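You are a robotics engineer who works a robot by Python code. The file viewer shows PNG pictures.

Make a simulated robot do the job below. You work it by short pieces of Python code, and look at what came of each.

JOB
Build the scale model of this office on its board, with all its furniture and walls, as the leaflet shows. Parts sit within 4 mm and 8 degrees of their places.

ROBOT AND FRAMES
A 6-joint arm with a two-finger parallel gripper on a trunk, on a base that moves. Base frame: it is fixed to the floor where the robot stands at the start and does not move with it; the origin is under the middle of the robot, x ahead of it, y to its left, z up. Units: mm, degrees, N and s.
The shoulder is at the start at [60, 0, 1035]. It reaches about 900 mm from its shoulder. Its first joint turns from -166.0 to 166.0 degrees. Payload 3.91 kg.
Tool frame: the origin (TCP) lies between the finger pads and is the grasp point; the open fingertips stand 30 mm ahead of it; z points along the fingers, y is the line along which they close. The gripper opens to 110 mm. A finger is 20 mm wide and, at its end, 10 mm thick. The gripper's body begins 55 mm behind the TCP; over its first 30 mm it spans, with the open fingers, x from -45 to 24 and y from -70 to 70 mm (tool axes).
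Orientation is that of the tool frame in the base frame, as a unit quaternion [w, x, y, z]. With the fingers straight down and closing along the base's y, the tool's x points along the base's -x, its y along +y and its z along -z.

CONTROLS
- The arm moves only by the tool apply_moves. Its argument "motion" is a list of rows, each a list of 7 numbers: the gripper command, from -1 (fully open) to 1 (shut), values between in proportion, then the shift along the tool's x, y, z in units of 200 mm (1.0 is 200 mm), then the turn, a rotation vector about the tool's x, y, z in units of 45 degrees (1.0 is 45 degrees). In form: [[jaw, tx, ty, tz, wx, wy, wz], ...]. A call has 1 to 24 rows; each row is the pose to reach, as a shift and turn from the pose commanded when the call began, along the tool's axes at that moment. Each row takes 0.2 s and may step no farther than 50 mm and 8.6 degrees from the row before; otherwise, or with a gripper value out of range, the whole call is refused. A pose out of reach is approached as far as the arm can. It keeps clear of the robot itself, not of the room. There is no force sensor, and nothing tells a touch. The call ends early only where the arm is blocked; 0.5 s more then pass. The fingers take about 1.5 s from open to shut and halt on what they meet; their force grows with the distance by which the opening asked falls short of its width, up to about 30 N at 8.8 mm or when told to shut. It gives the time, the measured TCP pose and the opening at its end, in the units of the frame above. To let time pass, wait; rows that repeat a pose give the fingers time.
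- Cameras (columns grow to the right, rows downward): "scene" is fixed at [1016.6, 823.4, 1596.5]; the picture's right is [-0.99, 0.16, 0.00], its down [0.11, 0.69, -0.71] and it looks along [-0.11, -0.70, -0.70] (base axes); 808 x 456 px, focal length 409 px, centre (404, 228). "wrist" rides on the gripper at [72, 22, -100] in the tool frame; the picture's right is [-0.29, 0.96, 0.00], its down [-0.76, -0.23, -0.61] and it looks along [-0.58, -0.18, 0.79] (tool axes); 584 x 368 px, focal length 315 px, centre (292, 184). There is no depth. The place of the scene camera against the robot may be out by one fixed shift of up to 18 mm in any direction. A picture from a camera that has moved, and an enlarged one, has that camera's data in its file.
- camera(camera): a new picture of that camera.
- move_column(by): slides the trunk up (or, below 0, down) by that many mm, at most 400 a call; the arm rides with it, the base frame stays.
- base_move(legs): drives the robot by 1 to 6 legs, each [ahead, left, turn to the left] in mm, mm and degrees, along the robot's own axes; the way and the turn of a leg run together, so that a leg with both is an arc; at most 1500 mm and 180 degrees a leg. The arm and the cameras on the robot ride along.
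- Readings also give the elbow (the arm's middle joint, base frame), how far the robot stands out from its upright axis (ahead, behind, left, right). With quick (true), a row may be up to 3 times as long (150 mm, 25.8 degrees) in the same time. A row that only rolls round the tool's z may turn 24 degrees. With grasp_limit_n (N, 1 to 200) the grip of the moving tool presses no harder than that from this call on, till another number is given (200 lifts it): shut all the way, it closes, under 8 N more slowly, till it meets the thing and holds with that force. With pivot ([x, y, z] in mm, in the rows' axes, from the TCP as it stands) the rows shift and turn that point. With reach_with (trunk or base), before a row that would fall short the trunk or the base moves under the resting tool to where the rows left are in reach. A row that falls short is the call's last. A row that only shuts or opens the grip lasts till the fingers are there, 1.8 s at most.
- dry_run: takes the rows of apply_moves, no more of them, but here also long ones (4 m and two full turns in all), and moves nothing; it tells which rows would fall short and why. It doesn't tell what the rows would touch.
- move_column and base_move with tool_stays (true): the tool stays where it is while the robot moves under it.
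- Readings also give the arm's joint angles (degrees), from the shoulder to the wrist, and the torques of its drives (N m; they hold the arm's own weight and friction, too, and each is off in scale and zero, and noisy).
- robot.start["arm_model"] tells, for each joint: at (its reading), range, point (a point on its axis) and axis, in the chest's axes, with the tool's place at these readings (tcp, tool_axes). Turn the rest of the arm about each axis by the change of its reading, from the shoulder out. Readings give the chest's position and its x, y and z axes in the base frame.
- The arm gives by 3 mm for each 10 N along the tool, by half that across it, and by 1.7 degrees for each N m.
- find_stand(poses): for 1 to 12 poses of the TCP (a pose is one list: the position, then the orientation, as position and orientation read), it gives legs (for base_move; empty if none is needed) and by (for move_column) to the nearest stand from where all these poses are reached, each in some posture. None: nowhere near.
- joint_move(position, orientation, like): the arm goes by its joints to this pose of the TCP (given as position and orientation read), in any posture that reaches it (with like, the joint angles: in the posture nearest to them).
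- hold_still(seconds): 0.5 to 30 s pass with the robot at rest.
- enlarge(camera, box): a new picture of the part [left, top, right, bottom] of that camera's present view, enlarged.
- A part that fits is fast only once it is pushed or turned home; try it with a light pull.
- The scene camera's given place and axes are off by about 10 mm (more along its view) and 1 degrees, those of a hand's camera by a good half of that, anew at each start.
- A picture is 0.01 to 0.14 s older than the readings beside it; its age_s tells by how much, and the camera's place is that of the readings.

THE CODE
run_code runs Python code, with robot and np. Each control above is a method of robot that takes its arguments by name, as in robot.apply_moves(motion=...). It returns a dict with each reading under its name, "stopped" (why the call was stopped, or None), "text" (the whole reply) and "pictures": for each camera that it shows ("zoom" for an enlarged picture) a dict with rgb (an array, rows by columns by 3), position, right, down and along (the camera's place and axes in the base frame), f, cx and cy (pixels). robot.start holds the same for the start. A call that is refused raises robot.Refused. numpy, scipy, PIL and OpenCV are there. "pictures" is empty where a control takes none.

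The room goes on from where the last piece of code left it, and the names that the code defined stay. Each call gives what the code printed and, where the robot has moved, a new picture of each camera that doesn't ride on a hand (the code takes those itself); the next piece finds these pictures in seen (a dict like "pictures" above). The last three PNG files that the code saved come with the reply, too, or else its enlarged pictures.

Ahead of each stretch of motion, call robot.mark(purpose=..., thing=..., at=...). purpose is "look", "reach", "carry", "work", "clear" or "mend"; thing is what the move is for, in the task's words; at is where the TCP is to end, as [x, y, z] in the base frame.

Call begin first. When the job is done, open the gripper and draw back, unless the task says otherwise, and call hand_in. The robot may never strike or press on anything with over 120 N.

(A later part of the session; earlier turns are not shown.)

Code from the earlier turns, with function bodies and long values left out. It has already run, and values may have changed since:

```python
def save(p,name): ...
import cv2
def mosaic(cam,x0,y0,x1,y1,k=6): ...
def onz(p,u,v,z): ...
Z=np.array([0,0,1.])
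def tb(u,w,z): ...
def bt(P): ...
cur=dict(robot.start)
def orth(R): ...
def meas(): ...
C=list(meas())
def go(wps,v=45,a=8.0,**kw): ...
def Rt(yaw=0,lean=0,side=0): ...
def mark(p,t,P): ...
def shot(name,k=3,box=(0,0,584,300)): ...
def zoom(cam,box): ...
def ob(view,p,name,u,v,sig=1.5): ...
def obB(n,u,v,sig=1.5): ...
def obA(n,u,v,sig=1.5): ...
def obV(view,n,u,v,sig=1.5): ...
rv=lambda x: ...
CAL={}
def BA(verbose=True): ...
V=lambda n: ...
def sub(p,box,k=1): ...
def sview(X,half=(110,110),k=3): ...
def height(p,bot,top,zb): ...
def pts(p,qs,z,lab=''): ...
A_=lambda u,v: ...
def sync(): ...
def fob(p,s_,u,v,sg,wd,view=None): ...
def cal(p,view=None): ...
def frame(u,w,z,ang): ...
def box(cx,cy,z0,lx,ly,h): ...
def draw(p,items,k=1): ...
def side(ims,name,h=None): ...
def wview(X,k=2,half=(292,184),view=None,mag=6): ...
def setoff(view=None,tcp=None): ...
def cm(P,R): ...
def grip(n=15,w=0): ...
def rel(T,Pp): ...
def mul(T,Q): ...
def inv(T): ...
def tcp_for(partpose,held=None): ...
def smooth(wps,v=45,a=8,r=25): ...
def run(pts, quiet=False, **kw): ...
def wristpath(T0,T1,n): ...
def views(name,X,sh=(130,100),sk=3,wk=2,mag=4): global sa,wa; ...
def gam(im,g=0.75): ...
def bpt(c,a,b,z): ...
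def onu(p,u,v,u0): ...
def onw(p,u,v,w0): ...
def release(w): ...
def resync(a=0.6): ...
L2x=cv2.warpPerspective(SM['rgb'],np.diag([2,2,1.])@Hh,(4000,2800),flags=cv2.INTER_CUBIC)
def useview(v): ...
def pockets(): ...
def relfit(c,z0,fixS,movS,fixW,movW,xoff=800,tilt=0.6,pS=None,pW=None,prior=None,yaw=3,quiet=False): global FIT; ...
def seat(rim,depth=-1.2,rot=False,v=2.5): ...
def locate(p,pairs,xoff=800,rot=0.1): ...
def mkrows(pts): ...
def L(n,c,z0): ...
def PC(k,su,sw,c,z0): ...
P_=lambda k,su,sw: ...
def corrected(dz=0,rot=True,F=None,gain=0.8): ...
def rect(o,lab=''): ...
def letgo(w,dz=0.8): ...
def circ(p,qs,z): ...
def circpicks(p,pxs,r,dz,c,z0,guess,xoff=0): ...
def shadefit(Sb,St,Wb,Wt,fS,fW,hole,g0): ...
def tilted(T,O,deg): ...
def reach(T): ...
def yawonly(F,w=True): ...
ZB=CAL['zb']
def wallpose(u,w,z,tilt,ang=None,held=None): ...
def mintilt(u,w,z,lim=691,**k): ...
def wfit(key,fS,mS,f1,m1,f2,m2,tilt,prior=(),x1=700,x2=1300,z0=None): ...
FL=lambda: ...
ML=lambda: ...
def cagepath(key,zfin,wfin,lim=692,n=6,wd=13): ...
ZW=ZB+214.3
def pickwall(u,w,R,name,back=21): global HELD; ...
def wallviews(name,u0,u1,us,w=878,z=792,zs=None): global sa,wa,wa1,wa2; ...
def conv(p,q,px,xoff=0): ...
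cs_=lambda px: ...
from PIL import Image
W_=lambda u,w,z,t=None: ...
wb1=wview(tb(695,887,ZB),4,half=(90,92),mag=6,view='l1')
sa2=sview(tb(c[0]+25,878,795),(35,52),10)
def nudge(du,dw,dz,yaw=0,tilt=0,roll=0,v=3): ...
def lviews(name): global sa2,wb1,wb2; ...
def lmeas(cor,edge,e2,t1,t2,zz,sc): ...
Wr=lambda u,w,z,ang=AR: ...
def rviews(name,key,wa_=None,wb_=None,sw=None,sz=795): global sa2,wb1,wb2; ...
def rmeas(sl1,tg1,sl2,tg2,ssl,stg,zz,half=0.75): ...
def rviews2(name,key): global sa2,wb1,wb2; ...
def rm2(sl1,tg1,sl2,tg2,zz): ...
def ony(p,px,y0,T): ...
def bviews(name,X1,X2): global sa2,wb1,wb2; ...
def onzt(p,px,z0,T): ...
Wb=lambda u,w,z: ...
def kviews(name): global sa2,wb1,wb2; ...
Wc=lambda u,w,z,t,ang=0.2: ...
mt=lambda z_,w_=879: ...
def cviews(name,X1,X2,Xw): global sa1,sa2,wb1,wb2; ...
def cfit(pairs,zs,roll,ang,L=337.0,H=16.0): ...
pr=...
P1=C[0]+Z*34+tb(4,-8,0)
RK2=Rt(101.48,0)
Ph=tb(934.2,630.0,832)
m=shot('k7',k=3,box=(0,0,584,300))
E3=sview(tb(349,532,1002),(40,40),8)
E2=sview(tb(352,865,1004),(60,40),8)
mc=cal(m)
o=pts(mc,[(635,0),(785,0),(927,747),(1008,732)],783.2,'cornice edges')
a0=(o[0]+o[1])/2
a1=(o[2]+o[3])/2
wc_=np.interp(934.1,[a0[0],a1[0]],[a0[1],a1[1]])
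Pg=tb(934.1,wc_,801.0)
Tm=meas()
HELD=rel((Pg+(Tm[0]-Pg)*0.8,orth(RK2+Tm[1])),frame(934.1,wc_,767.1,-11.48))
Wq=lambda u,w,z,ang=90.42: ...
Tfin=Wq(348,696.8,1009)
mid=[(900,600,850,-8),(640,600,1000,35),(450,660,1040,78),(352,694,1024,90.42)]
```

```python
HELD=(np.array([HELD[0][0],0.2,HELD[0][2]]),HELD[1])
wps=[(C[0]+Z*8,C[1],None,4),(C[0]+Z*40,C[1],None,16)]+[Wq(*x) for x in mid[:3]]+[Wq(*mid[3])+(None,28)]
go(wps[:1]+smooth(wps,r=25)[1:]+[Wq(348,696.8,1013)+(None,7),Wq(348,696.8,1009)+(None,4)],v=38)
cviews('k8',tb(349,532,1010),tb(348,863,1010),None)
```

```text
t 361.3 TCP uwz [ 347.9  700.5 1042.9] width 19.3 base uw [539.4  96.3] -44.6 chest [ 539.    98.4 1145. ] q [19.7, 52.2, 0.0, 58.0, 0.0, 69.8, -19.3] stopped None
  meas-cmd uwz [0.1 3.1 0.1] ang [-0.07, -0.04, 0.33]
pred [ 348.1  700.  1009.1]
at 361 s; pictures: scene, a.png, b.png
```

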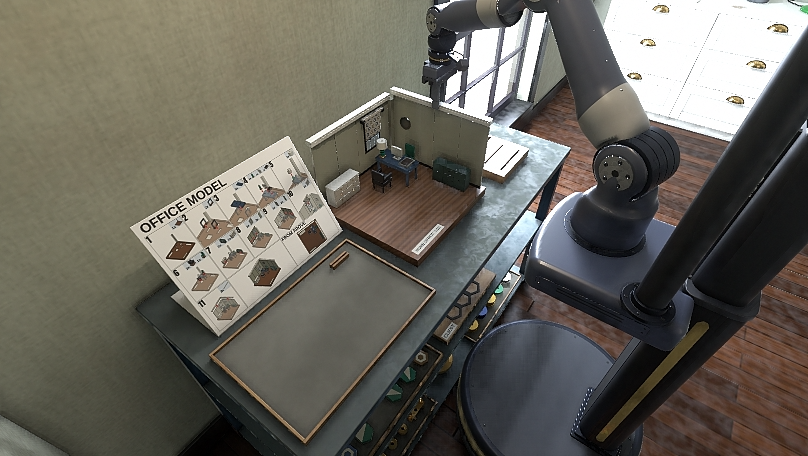

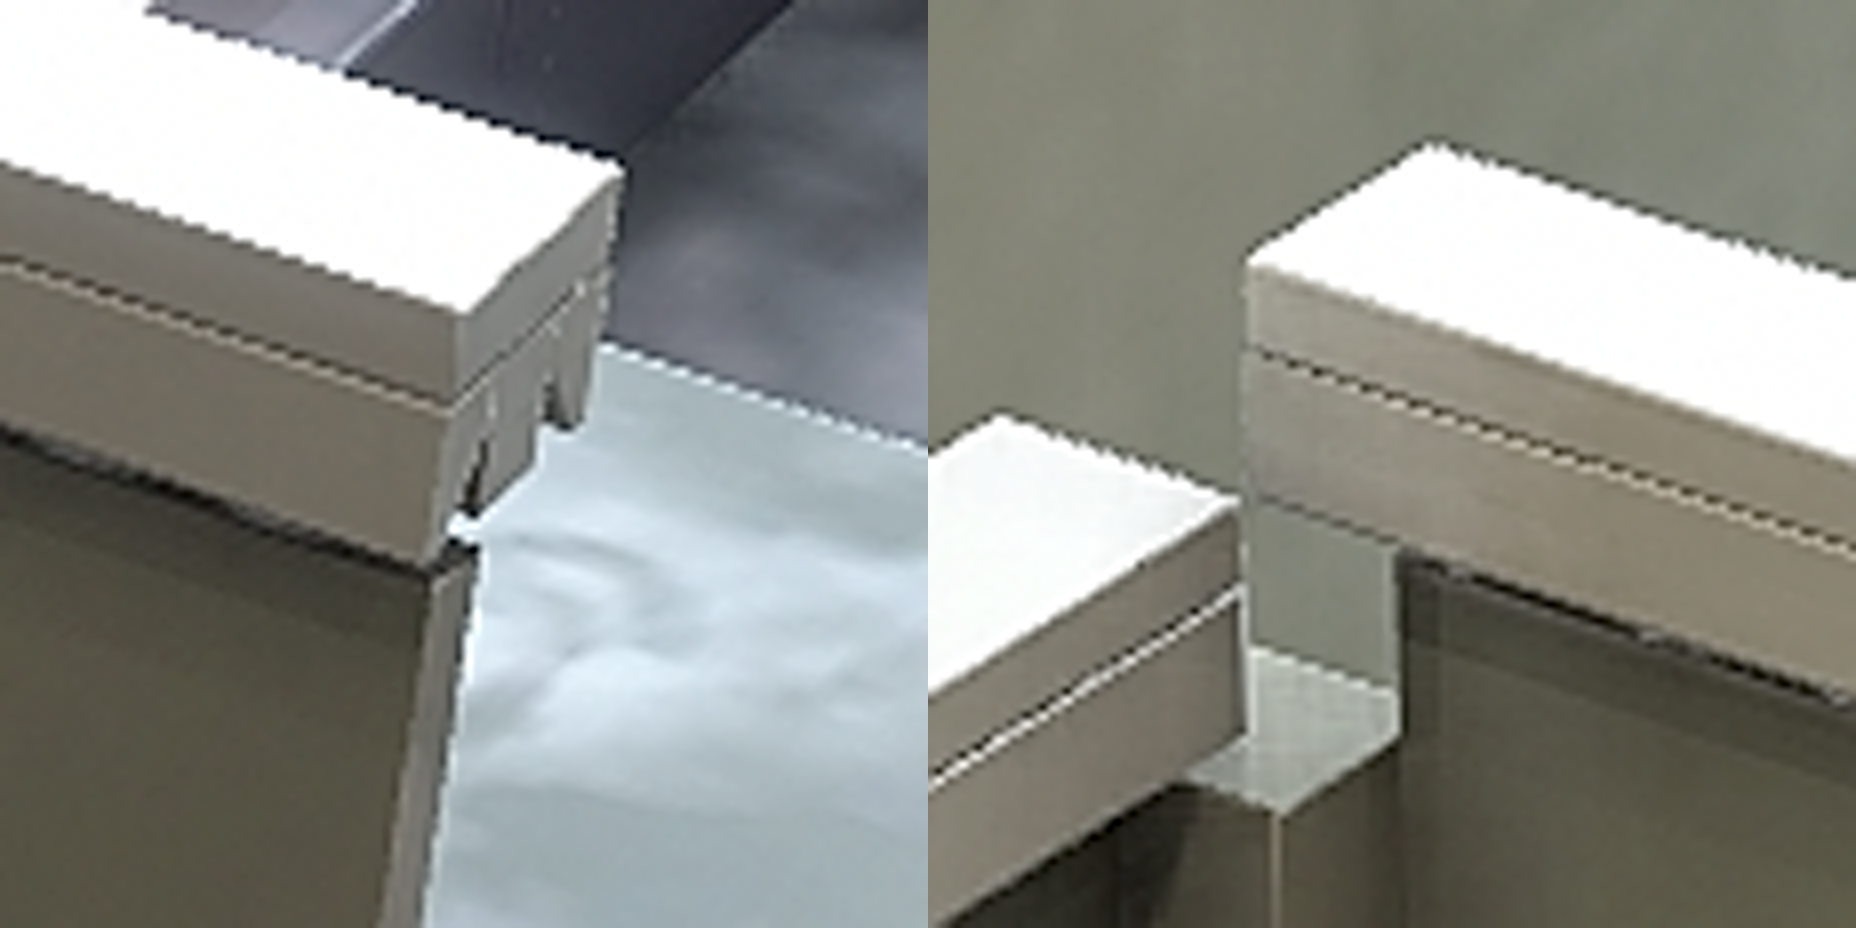

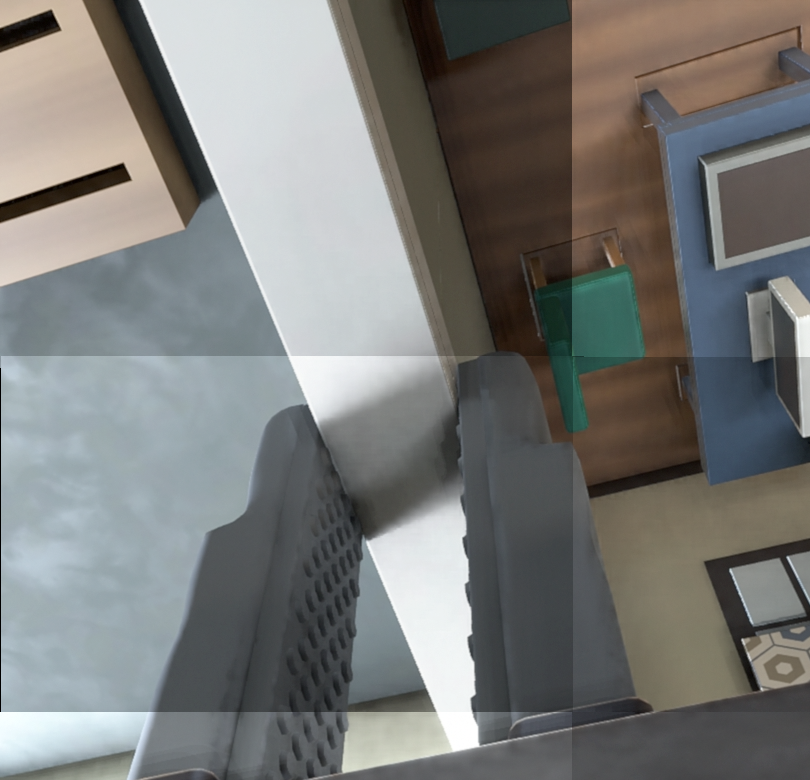

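```python
pr=[(sa1,(-1,1,1),(462,315)),(sa1,(-1,-1,1),(626,172)),(sa1,(-1,1,0),(432,570)),(sa1,(-1,-1,0),(583,428)),(sa2,(1,1,1),(1245-928,262)),(sa2,(1,-1,1),(1435-928,143)),(sa2,(1,1,0),(1248-928,497))]
cfit(pr,(1006,1007,1008,1009,1010),0,90.42)
pts(sa1,[(433,585),(480,548)],ZW,'wall near end top'); pts(sa2,[(1398-928,562)],ZW,'wall far end top front')
print('near end edge',[bt(onu(sa1,x,y,351.6)).round(1) for x,y in ((428,600),(382,928))])
pts(wb1,[(405,0),(497,352)],ZB,'wall foot'); pts(wb1,[(523,253),(617,229)],ZB,'chair pocket'); print(bt(CAL['X']['b_ch0']),bt(CAL['X']['b_ch1']))
```

```text
z 1006 u,w,dyaw,pitch,roll,dL,dH [342.17, 701.88, -0.59, -0.48, 0.09, 1.22, 0.13] rms 0.86
z 1007 u,w,dyaw,pitch,roll,dL,dH [343.81, 700.94, -0.5, -0.42, 0.11, 0.98, 0.1] rms 0.8
z 1008 u,w,dyaw,pitch,roll,dL,dH [345.46, 700.01, -0.4, -0.36, 0.13, 0.74, 0.06] rms 0.75
z 1009 u,w,dyaw,pitch,roll,dL,dH [347.11, 699.08, -0.3, -0.31, 0.14, 0.51, 0.03] rms 0.71
z 1010 u,w,dyaw,pitch,roll,dL,dH [348.75, 698.15, -0.2, -0.25, 0.16, 0.27, -0.01] rms 0.69
wall near end top [[351.8, 532.0, 1004.0], [346.5, 531.7, 1004.0]]
wall far end top front [[348.7, 862.3, 1004.0]]
near end edge [array([ 351.6,  532.3, 1002.8]), array([351.6, 532. , 981.6])]
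wall foot [[352.1, 670.9, 789.7], [350.9, 800.0, 789.7]]
chair pocket [[370.1, 763.2, 789.7], [405.7, 764.3, 789.7]]
[367.9 763.9 789.7] [405.3 764.1 789.7]
at 361 s; pictures: none, as the robot has not moved
```

```python
def ends(z_,n,f):
    N=np.array([bt(onz(sa1,*n[0],z_+16))-[10,0,0],bt(onz(sa1,*n[1],z_+16))+[10,0,0],bt(onz(sa1,*n[2],z_))-[10,0,0]]).mean(0)
    F=np.array([bt(onz(sa2,f[0][0]-928,f[0][1],z_+16))-[10,0,0],bt(onz(sa2,f[1][0]-928,f[1][1],z_+16))+[10,0,0],bt(onz(sa2,f[2][0]-928,f[2][1],z_))-[10,0,0]]).mean(0)
    print('z',z_,'near: du %.1f overhang %.1f'%(N[0]-349.1,531.9-N[1]),' far: du %.1f overhang %.1f'%(F[0]-345.6,F[1]-862.6))
for z_ in (1008,1008.6,1009.2): ends(z_,[(462,315),(626,172),(432,570)],[(1245,262),(1435,143),(1248,497)])
```

```text
z 1008 near: du -2.0 overhang 1.5  far: du -2.2 overhang 7.7
z 1008.6 near: du -1.0 overhang 2.0  far: du -1.2 overhang 6.9
z 1009.2 near: du 0.0 overhang 2.4  far: du -0.1 overhang 6.2
at 361 s; pictures: none, as the robot has not moved
```

```python
go([nudge(0.7,-2.3,-2.8,yaw=0.1,v=2.2)]); cviews('k9',tb(349,532,1010),tb(348,863,1010),None)
```

```text
t 362.0 TCP uwz [ 348.9  697.8 1040.4] width 19.3 base uw [539.4  96.3] -44.6 chest [ 539.    98.4 1145. ] q [19.7, 51.9, 0.0, 59.0, 0.0, 69.1, -19.3] stopped None
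  meas-cmd uwz [0.9 2.2 0.5] ang [-0.04, -0.02, 0.42]
pred [ 349.6  696.7 1006.7]
at 362 s; pictures: scene, a.png, b.png
```

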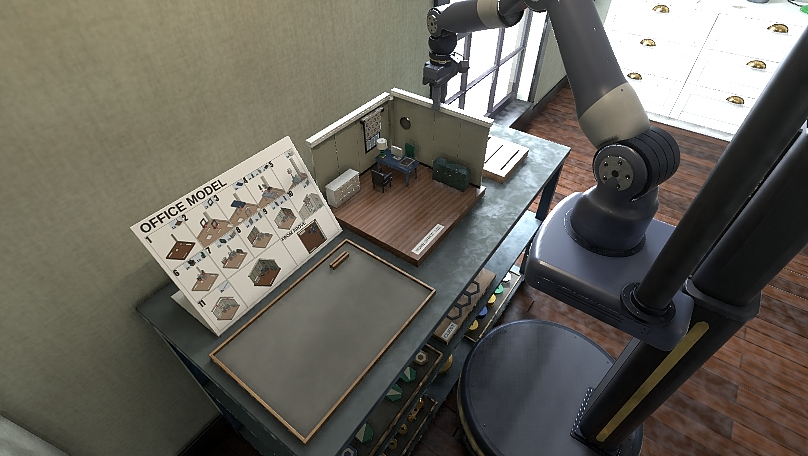

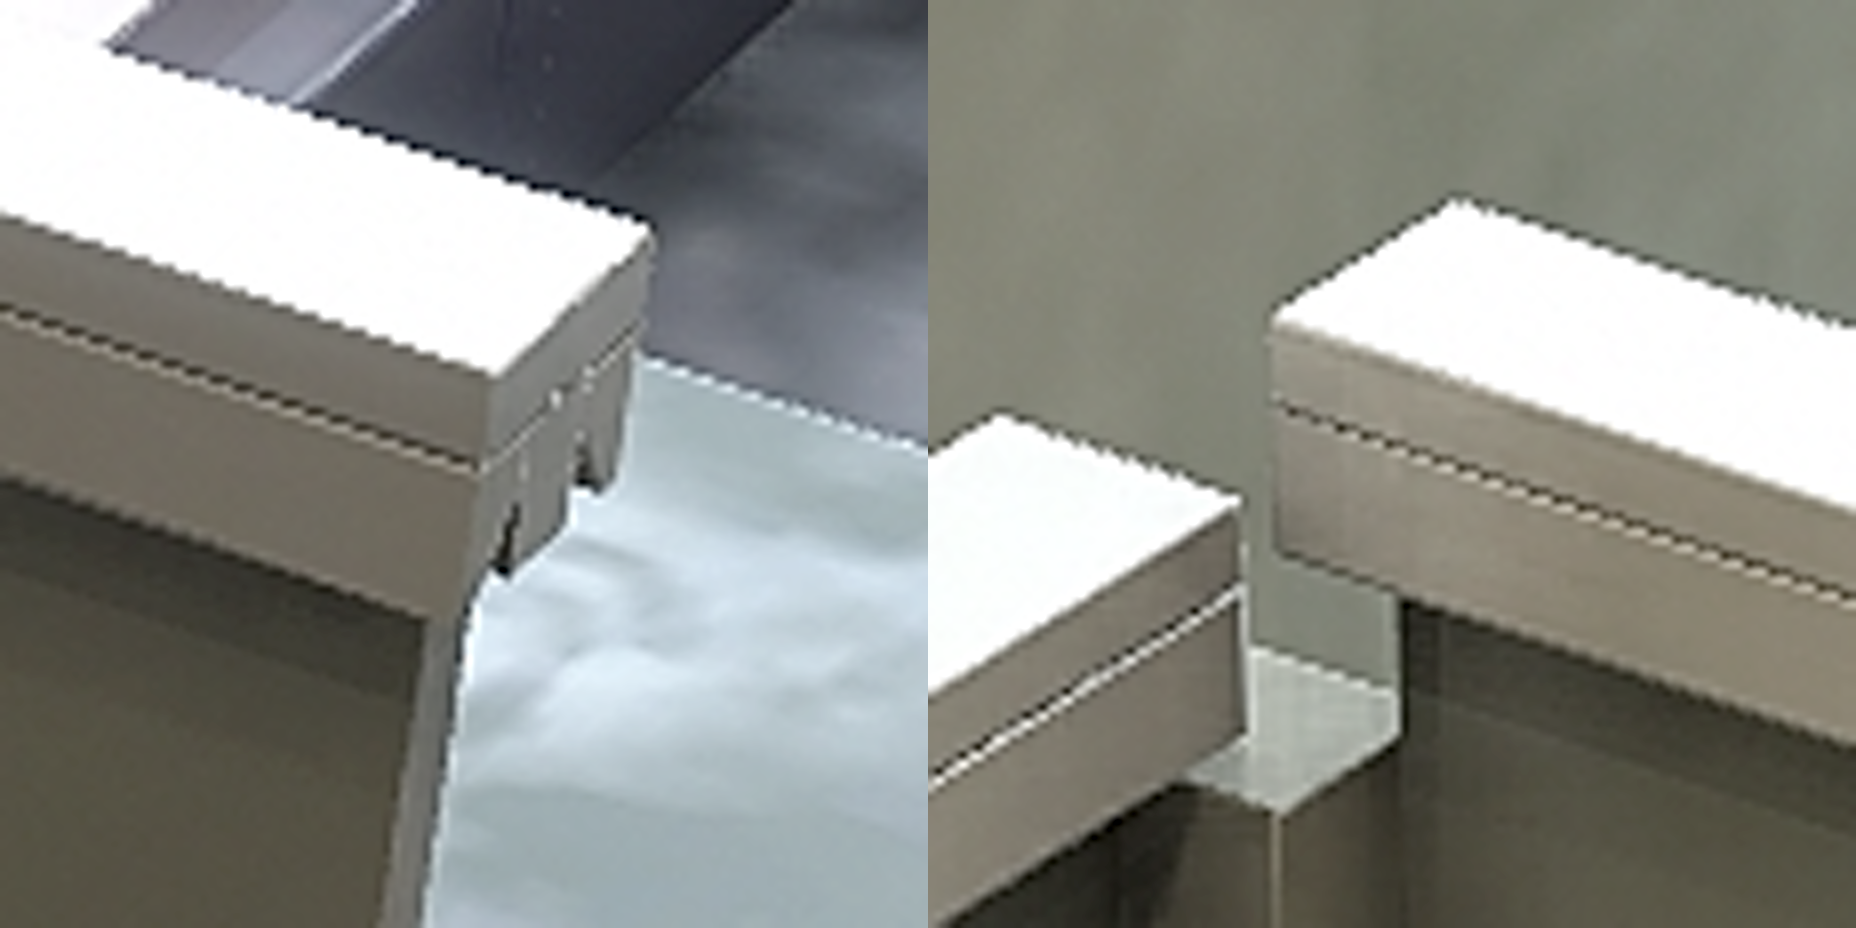

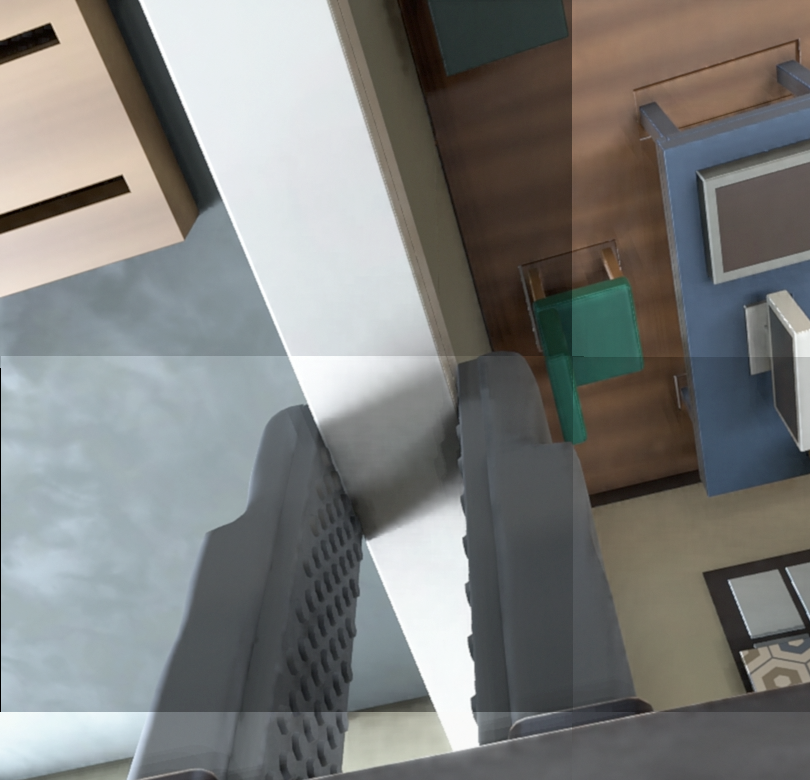

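```python
for z_ in (1005.4,1006,1006.6): ends(z_,[(493,377),(656,230),(462,632)],[(1270,320),(1461,198),(1277,554)])
t0=np.array(cur['joint torques'])
go([nudge(0,0.1,-6,v=2)]); cviews('k10',tb(349,532,1005),tb(348,863,1005),None); print(np.round(np.array(cur['joint torques'])-t0,2))
```

```text
z 1005.4 near: du -1.2 overhang 4.2  far: du -1.1 overhang 4.9
z 1006 near: du -0.2 overhang 4.6  far: du -0.1 overhang 4.1
z 1006.6 near: du 0.8 overhang 5.1  far: du 0.9 overhang 3.3
t 363.0 TCP uwz [ 350.2  697.9 1033.8] width 19.3 base uw [539.4  96.3] -44.6 chest [ 539.    98.4 1145. ] q [19.6, 52.4, 0.0, 59.2, 0.0, 68.3, -19.3] stopped None
  meas-cmd uwz [0.9 2.6 0.2] ang [-0.06, 0.01, 0.42]
pred [ 349.6  697.2 1000.4]
[ 0.3  0.5  0.  -0.7 -0.1  0.2 -0. ]
at 363 s; pictures: scene, a.png, b.png
```

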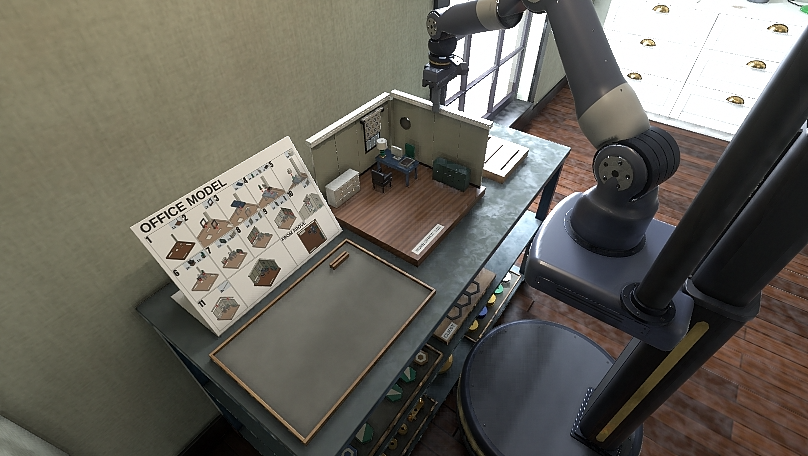

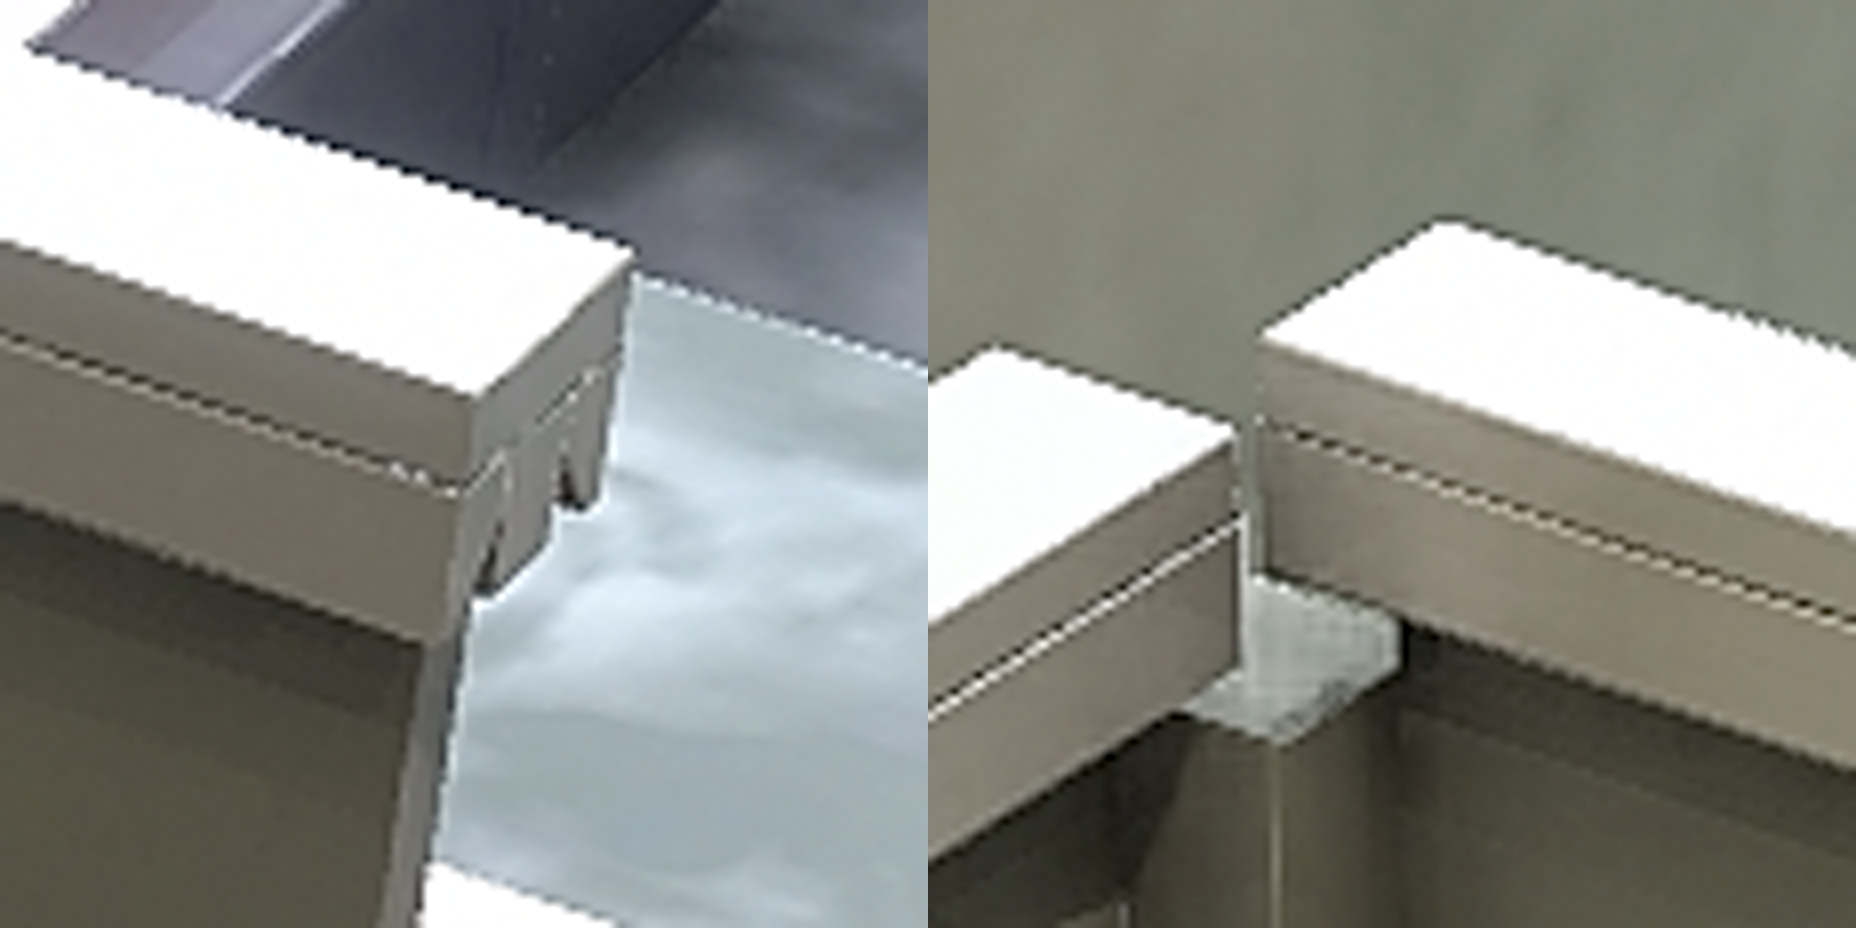

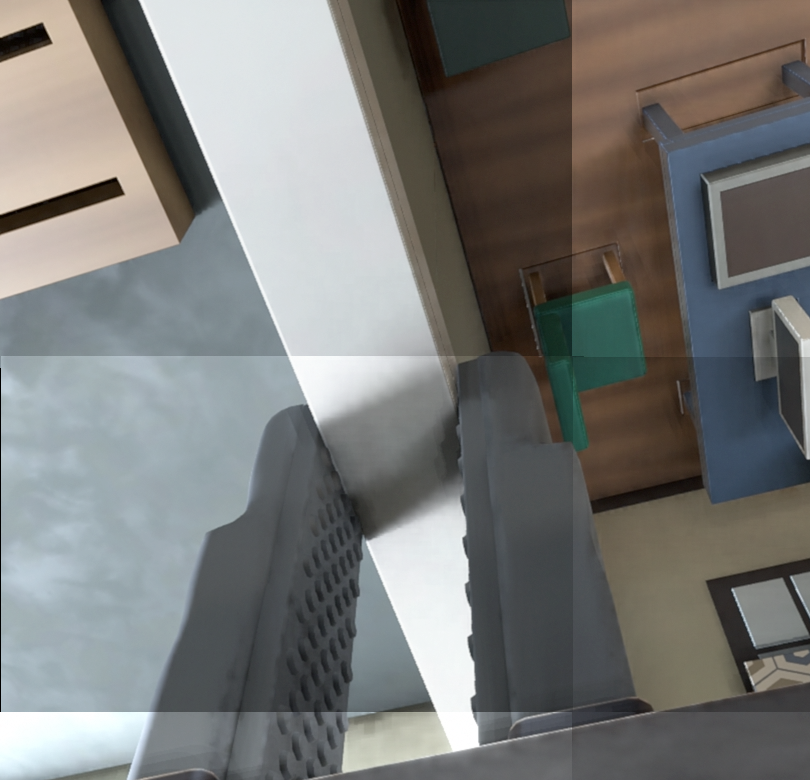

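```python
mark('work','cornice (right walls)',C[0]-Z*7)
go([nudge(-0.3,0,-7.0,v=2.4)]); print(np.round(np.array(cur['joint torques'])-t0,2),bt(mul(meas(),HELD)[0]))
P1=C[0]+Z*40
mark('clear','cornice (right walls)',P1)
release(38); cviews('k11',tb(349,532,1003),tb(348,863,1003),None)
```

```text
t 363.9 TCP uwz [ 347.3  698.2 1028.4] width 19.3 base uw [539.4  96.3] -44.6 chest [ 539.    98.4 1145.1] q [19.7, 53.0, 0.0, 59.1, 0.0, 67.8, -19.4] stopped None
  meas-cmd uwz [-1.5  3.4  1.4] ang [-0.05, -0.02, 0.37]
[ 0.5  1.3 -0.   0.3 -0.1  0.1 -0. ] [346.9 698.  994.6]
width 38.2
pred [347.3 697.1 993.5]
at 365 s; pictures: scene, a.png, b.png
```

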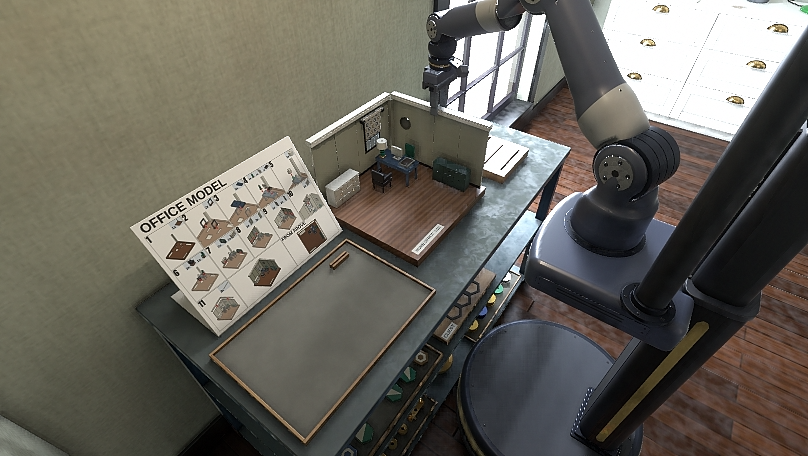

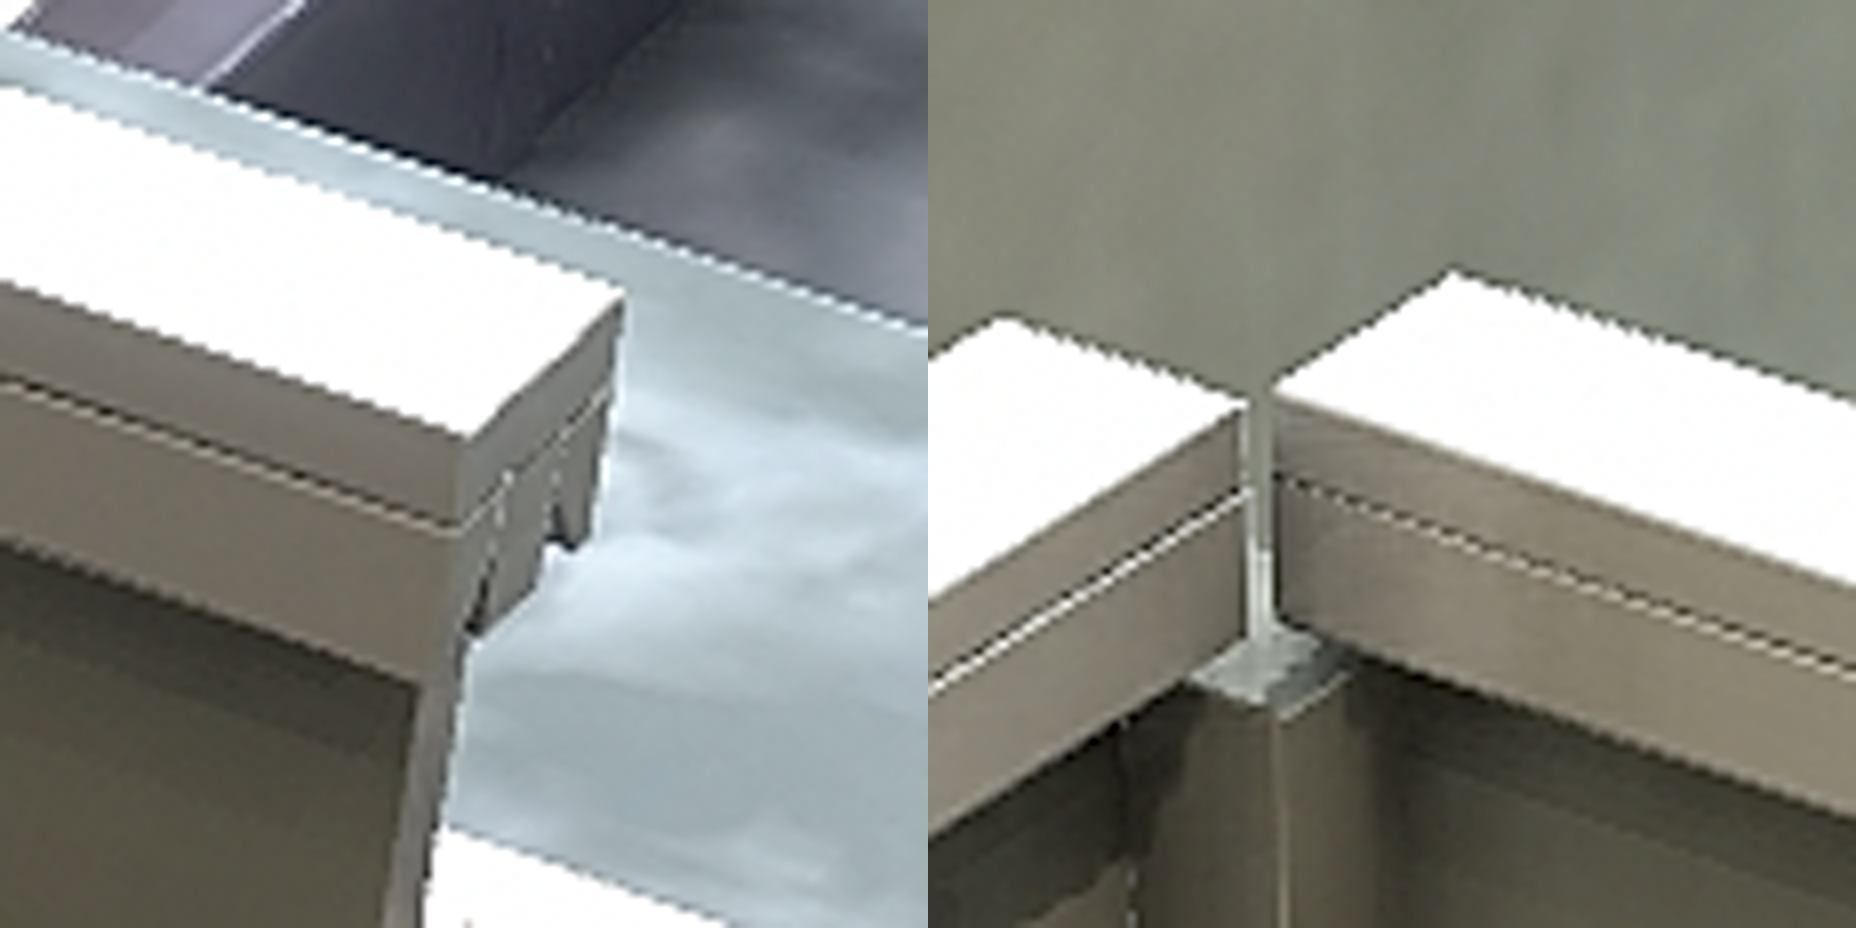

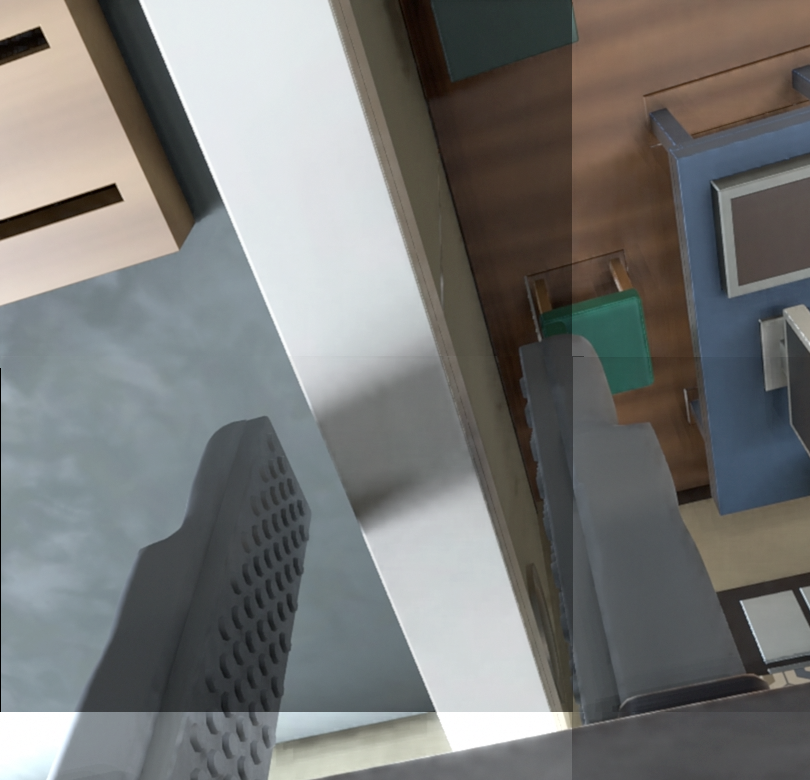

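```python
pr=[(sa1,(-1,1,1),(463,439)),(sa1,(-1,-1,1),(626,295)),(sa1,(-1,1,0),(434,692)),(sa1,(-1,-1,0),(588,542)),(sa2,(1,1,1),(1273-928,388)),(sa2,(1,-1,1),(1455-928,270)),(sa2,(1,1,0),(1277-928,620))]
cfit(pr,(994,995),0,90.42)
Pe=tb(520,520,1090); Re=Rt(-5,8)
mark('clear','office model',Pe)
go([(C[0]+Z*20,C[1],38,10)],quiet=True)
go(smooth([(C[0]+Z*35,C[1],44,18),(Pe,Re,110)],r=20),v=35)
m=shot('end',k=3,box=(0,0,584,300)); Image.fromarray(m['rgb'][::-1,::-1]).save('a.png')
fin=mosaic('scene',295,80,505,275,k=6); save(fin,'b.png')
```

```text
z 994 u,w,dyaw,pitch,roll,dL,dH [346.29, 698.17, -0.34, -0.3, -0.17, 0.66, 0.01] rms 0.67
z 995 u,w,dyaw,pitch,roll,dL,dH [347.89, 697.26, -0.24, -0.24, -0.16, 0.42, -0.03] rms 0.64
t 368.8 TCP uwz [ 519.4  522.4 1090.4] width 109.8 base uw [539.4  96.3] -44.6 chest [ 538.1   98.4 1146. ] q [3.1, 16.2, 0.0, 107.3, -0.3, 48.4, 2.1] stopped None
  meas-cmd uwz [-0.3  2.4  0.3] ang [-0.02, 0.04, 0.27]
at 369 s; pictures: scene, a.png, b.png
```

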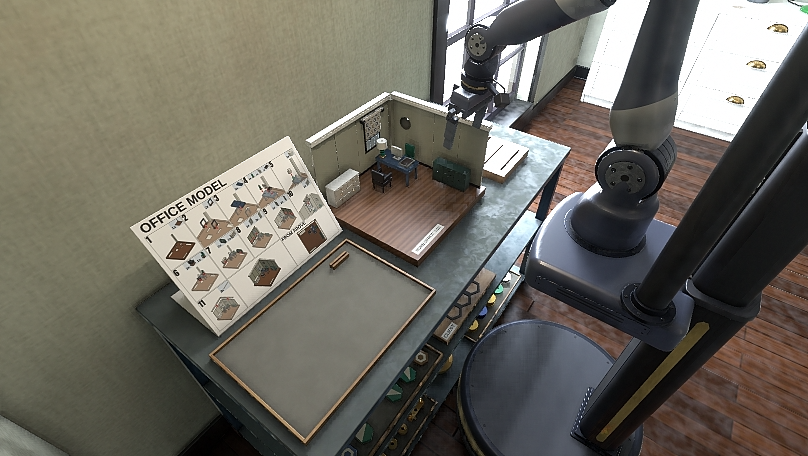

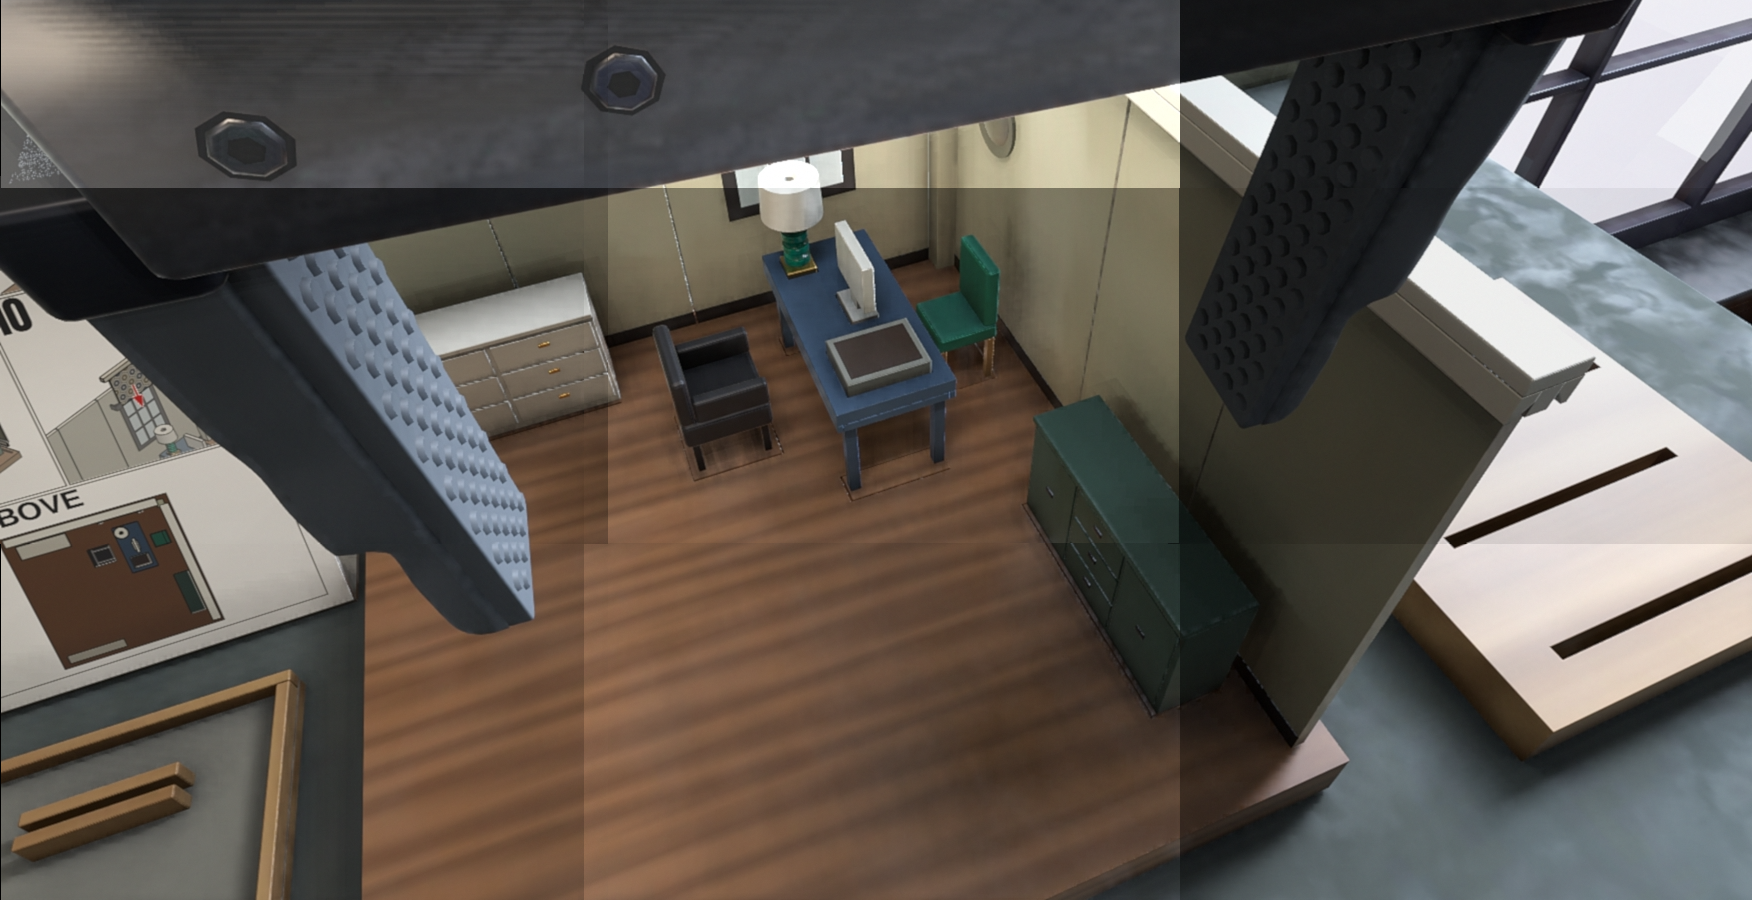

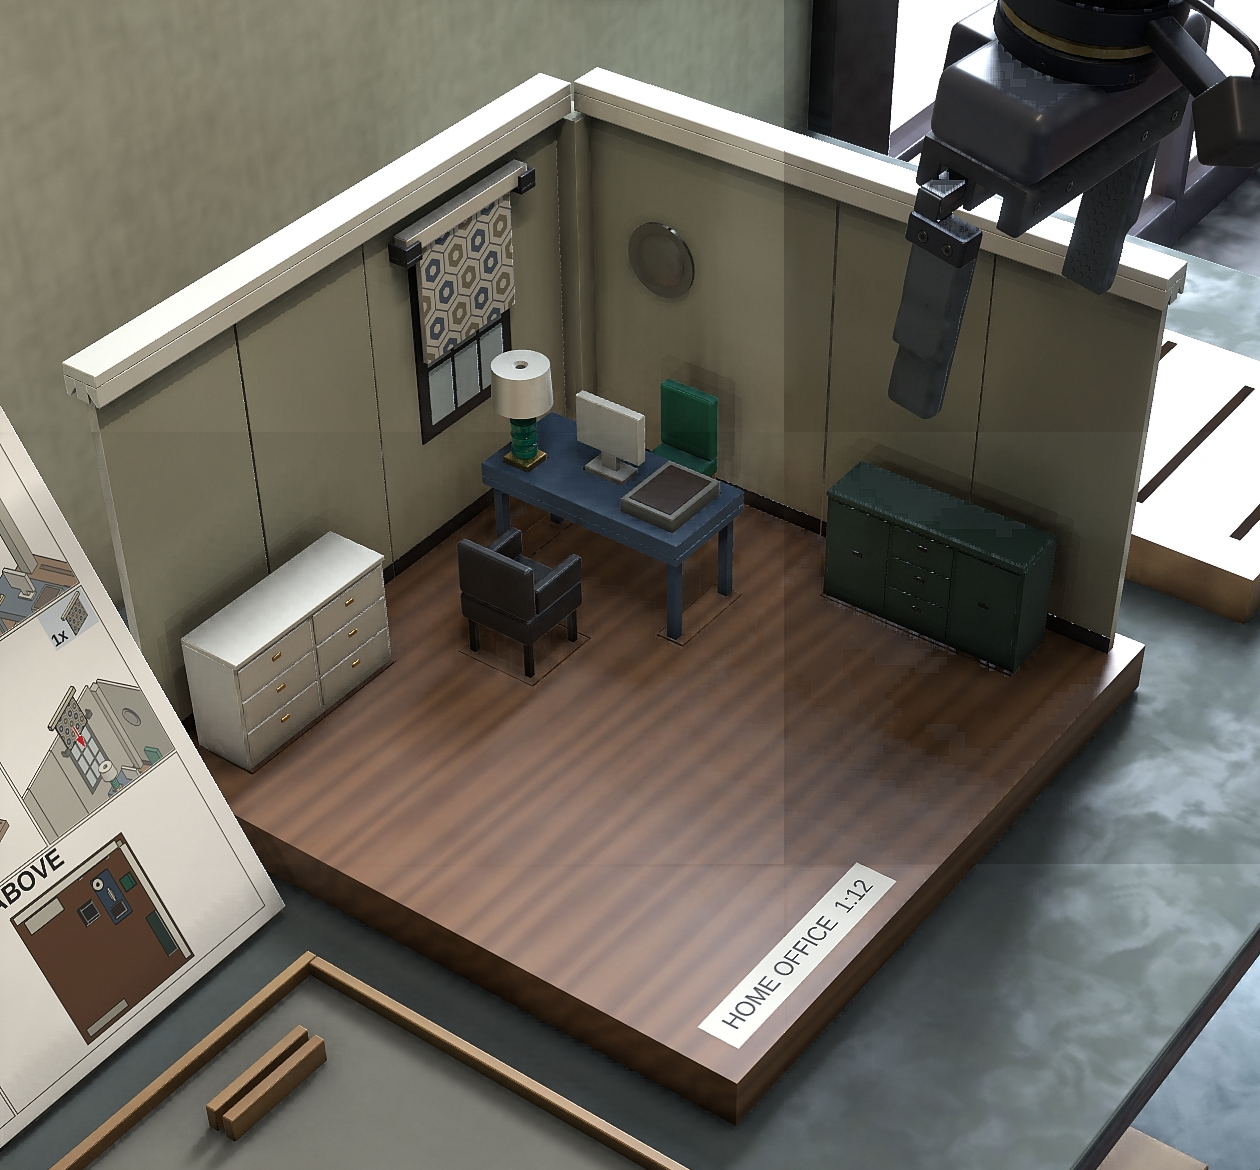

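```python
A_=cv2.resize(L2x[1930:2680,1240:2050],None,fx=1.2,fy=1.2,interpolation=cv2.INTER_CUBIC)
B_=sview(tb(450,790,865),(165,150),3)['rgb']; side([A_,gam(B_,0.8)],'a.png')
now=robot.camera(camera='scene')['pictures']['scene']['rgb']; first=robot.start['pictures']['scene']['rgb']
Image.fromarray(np.vstack([cv2.resize(x,None,fx=2,fy=2,interpolation=cv2.INTER_CUBIC) for x in (first,now)])).save('b.png')
print(cur['width'],bt(meas()[0]))
```

```text
109.8 [ 519.7  522.4 1090.3]
at 369 s; pictures: a.png, b.png
```

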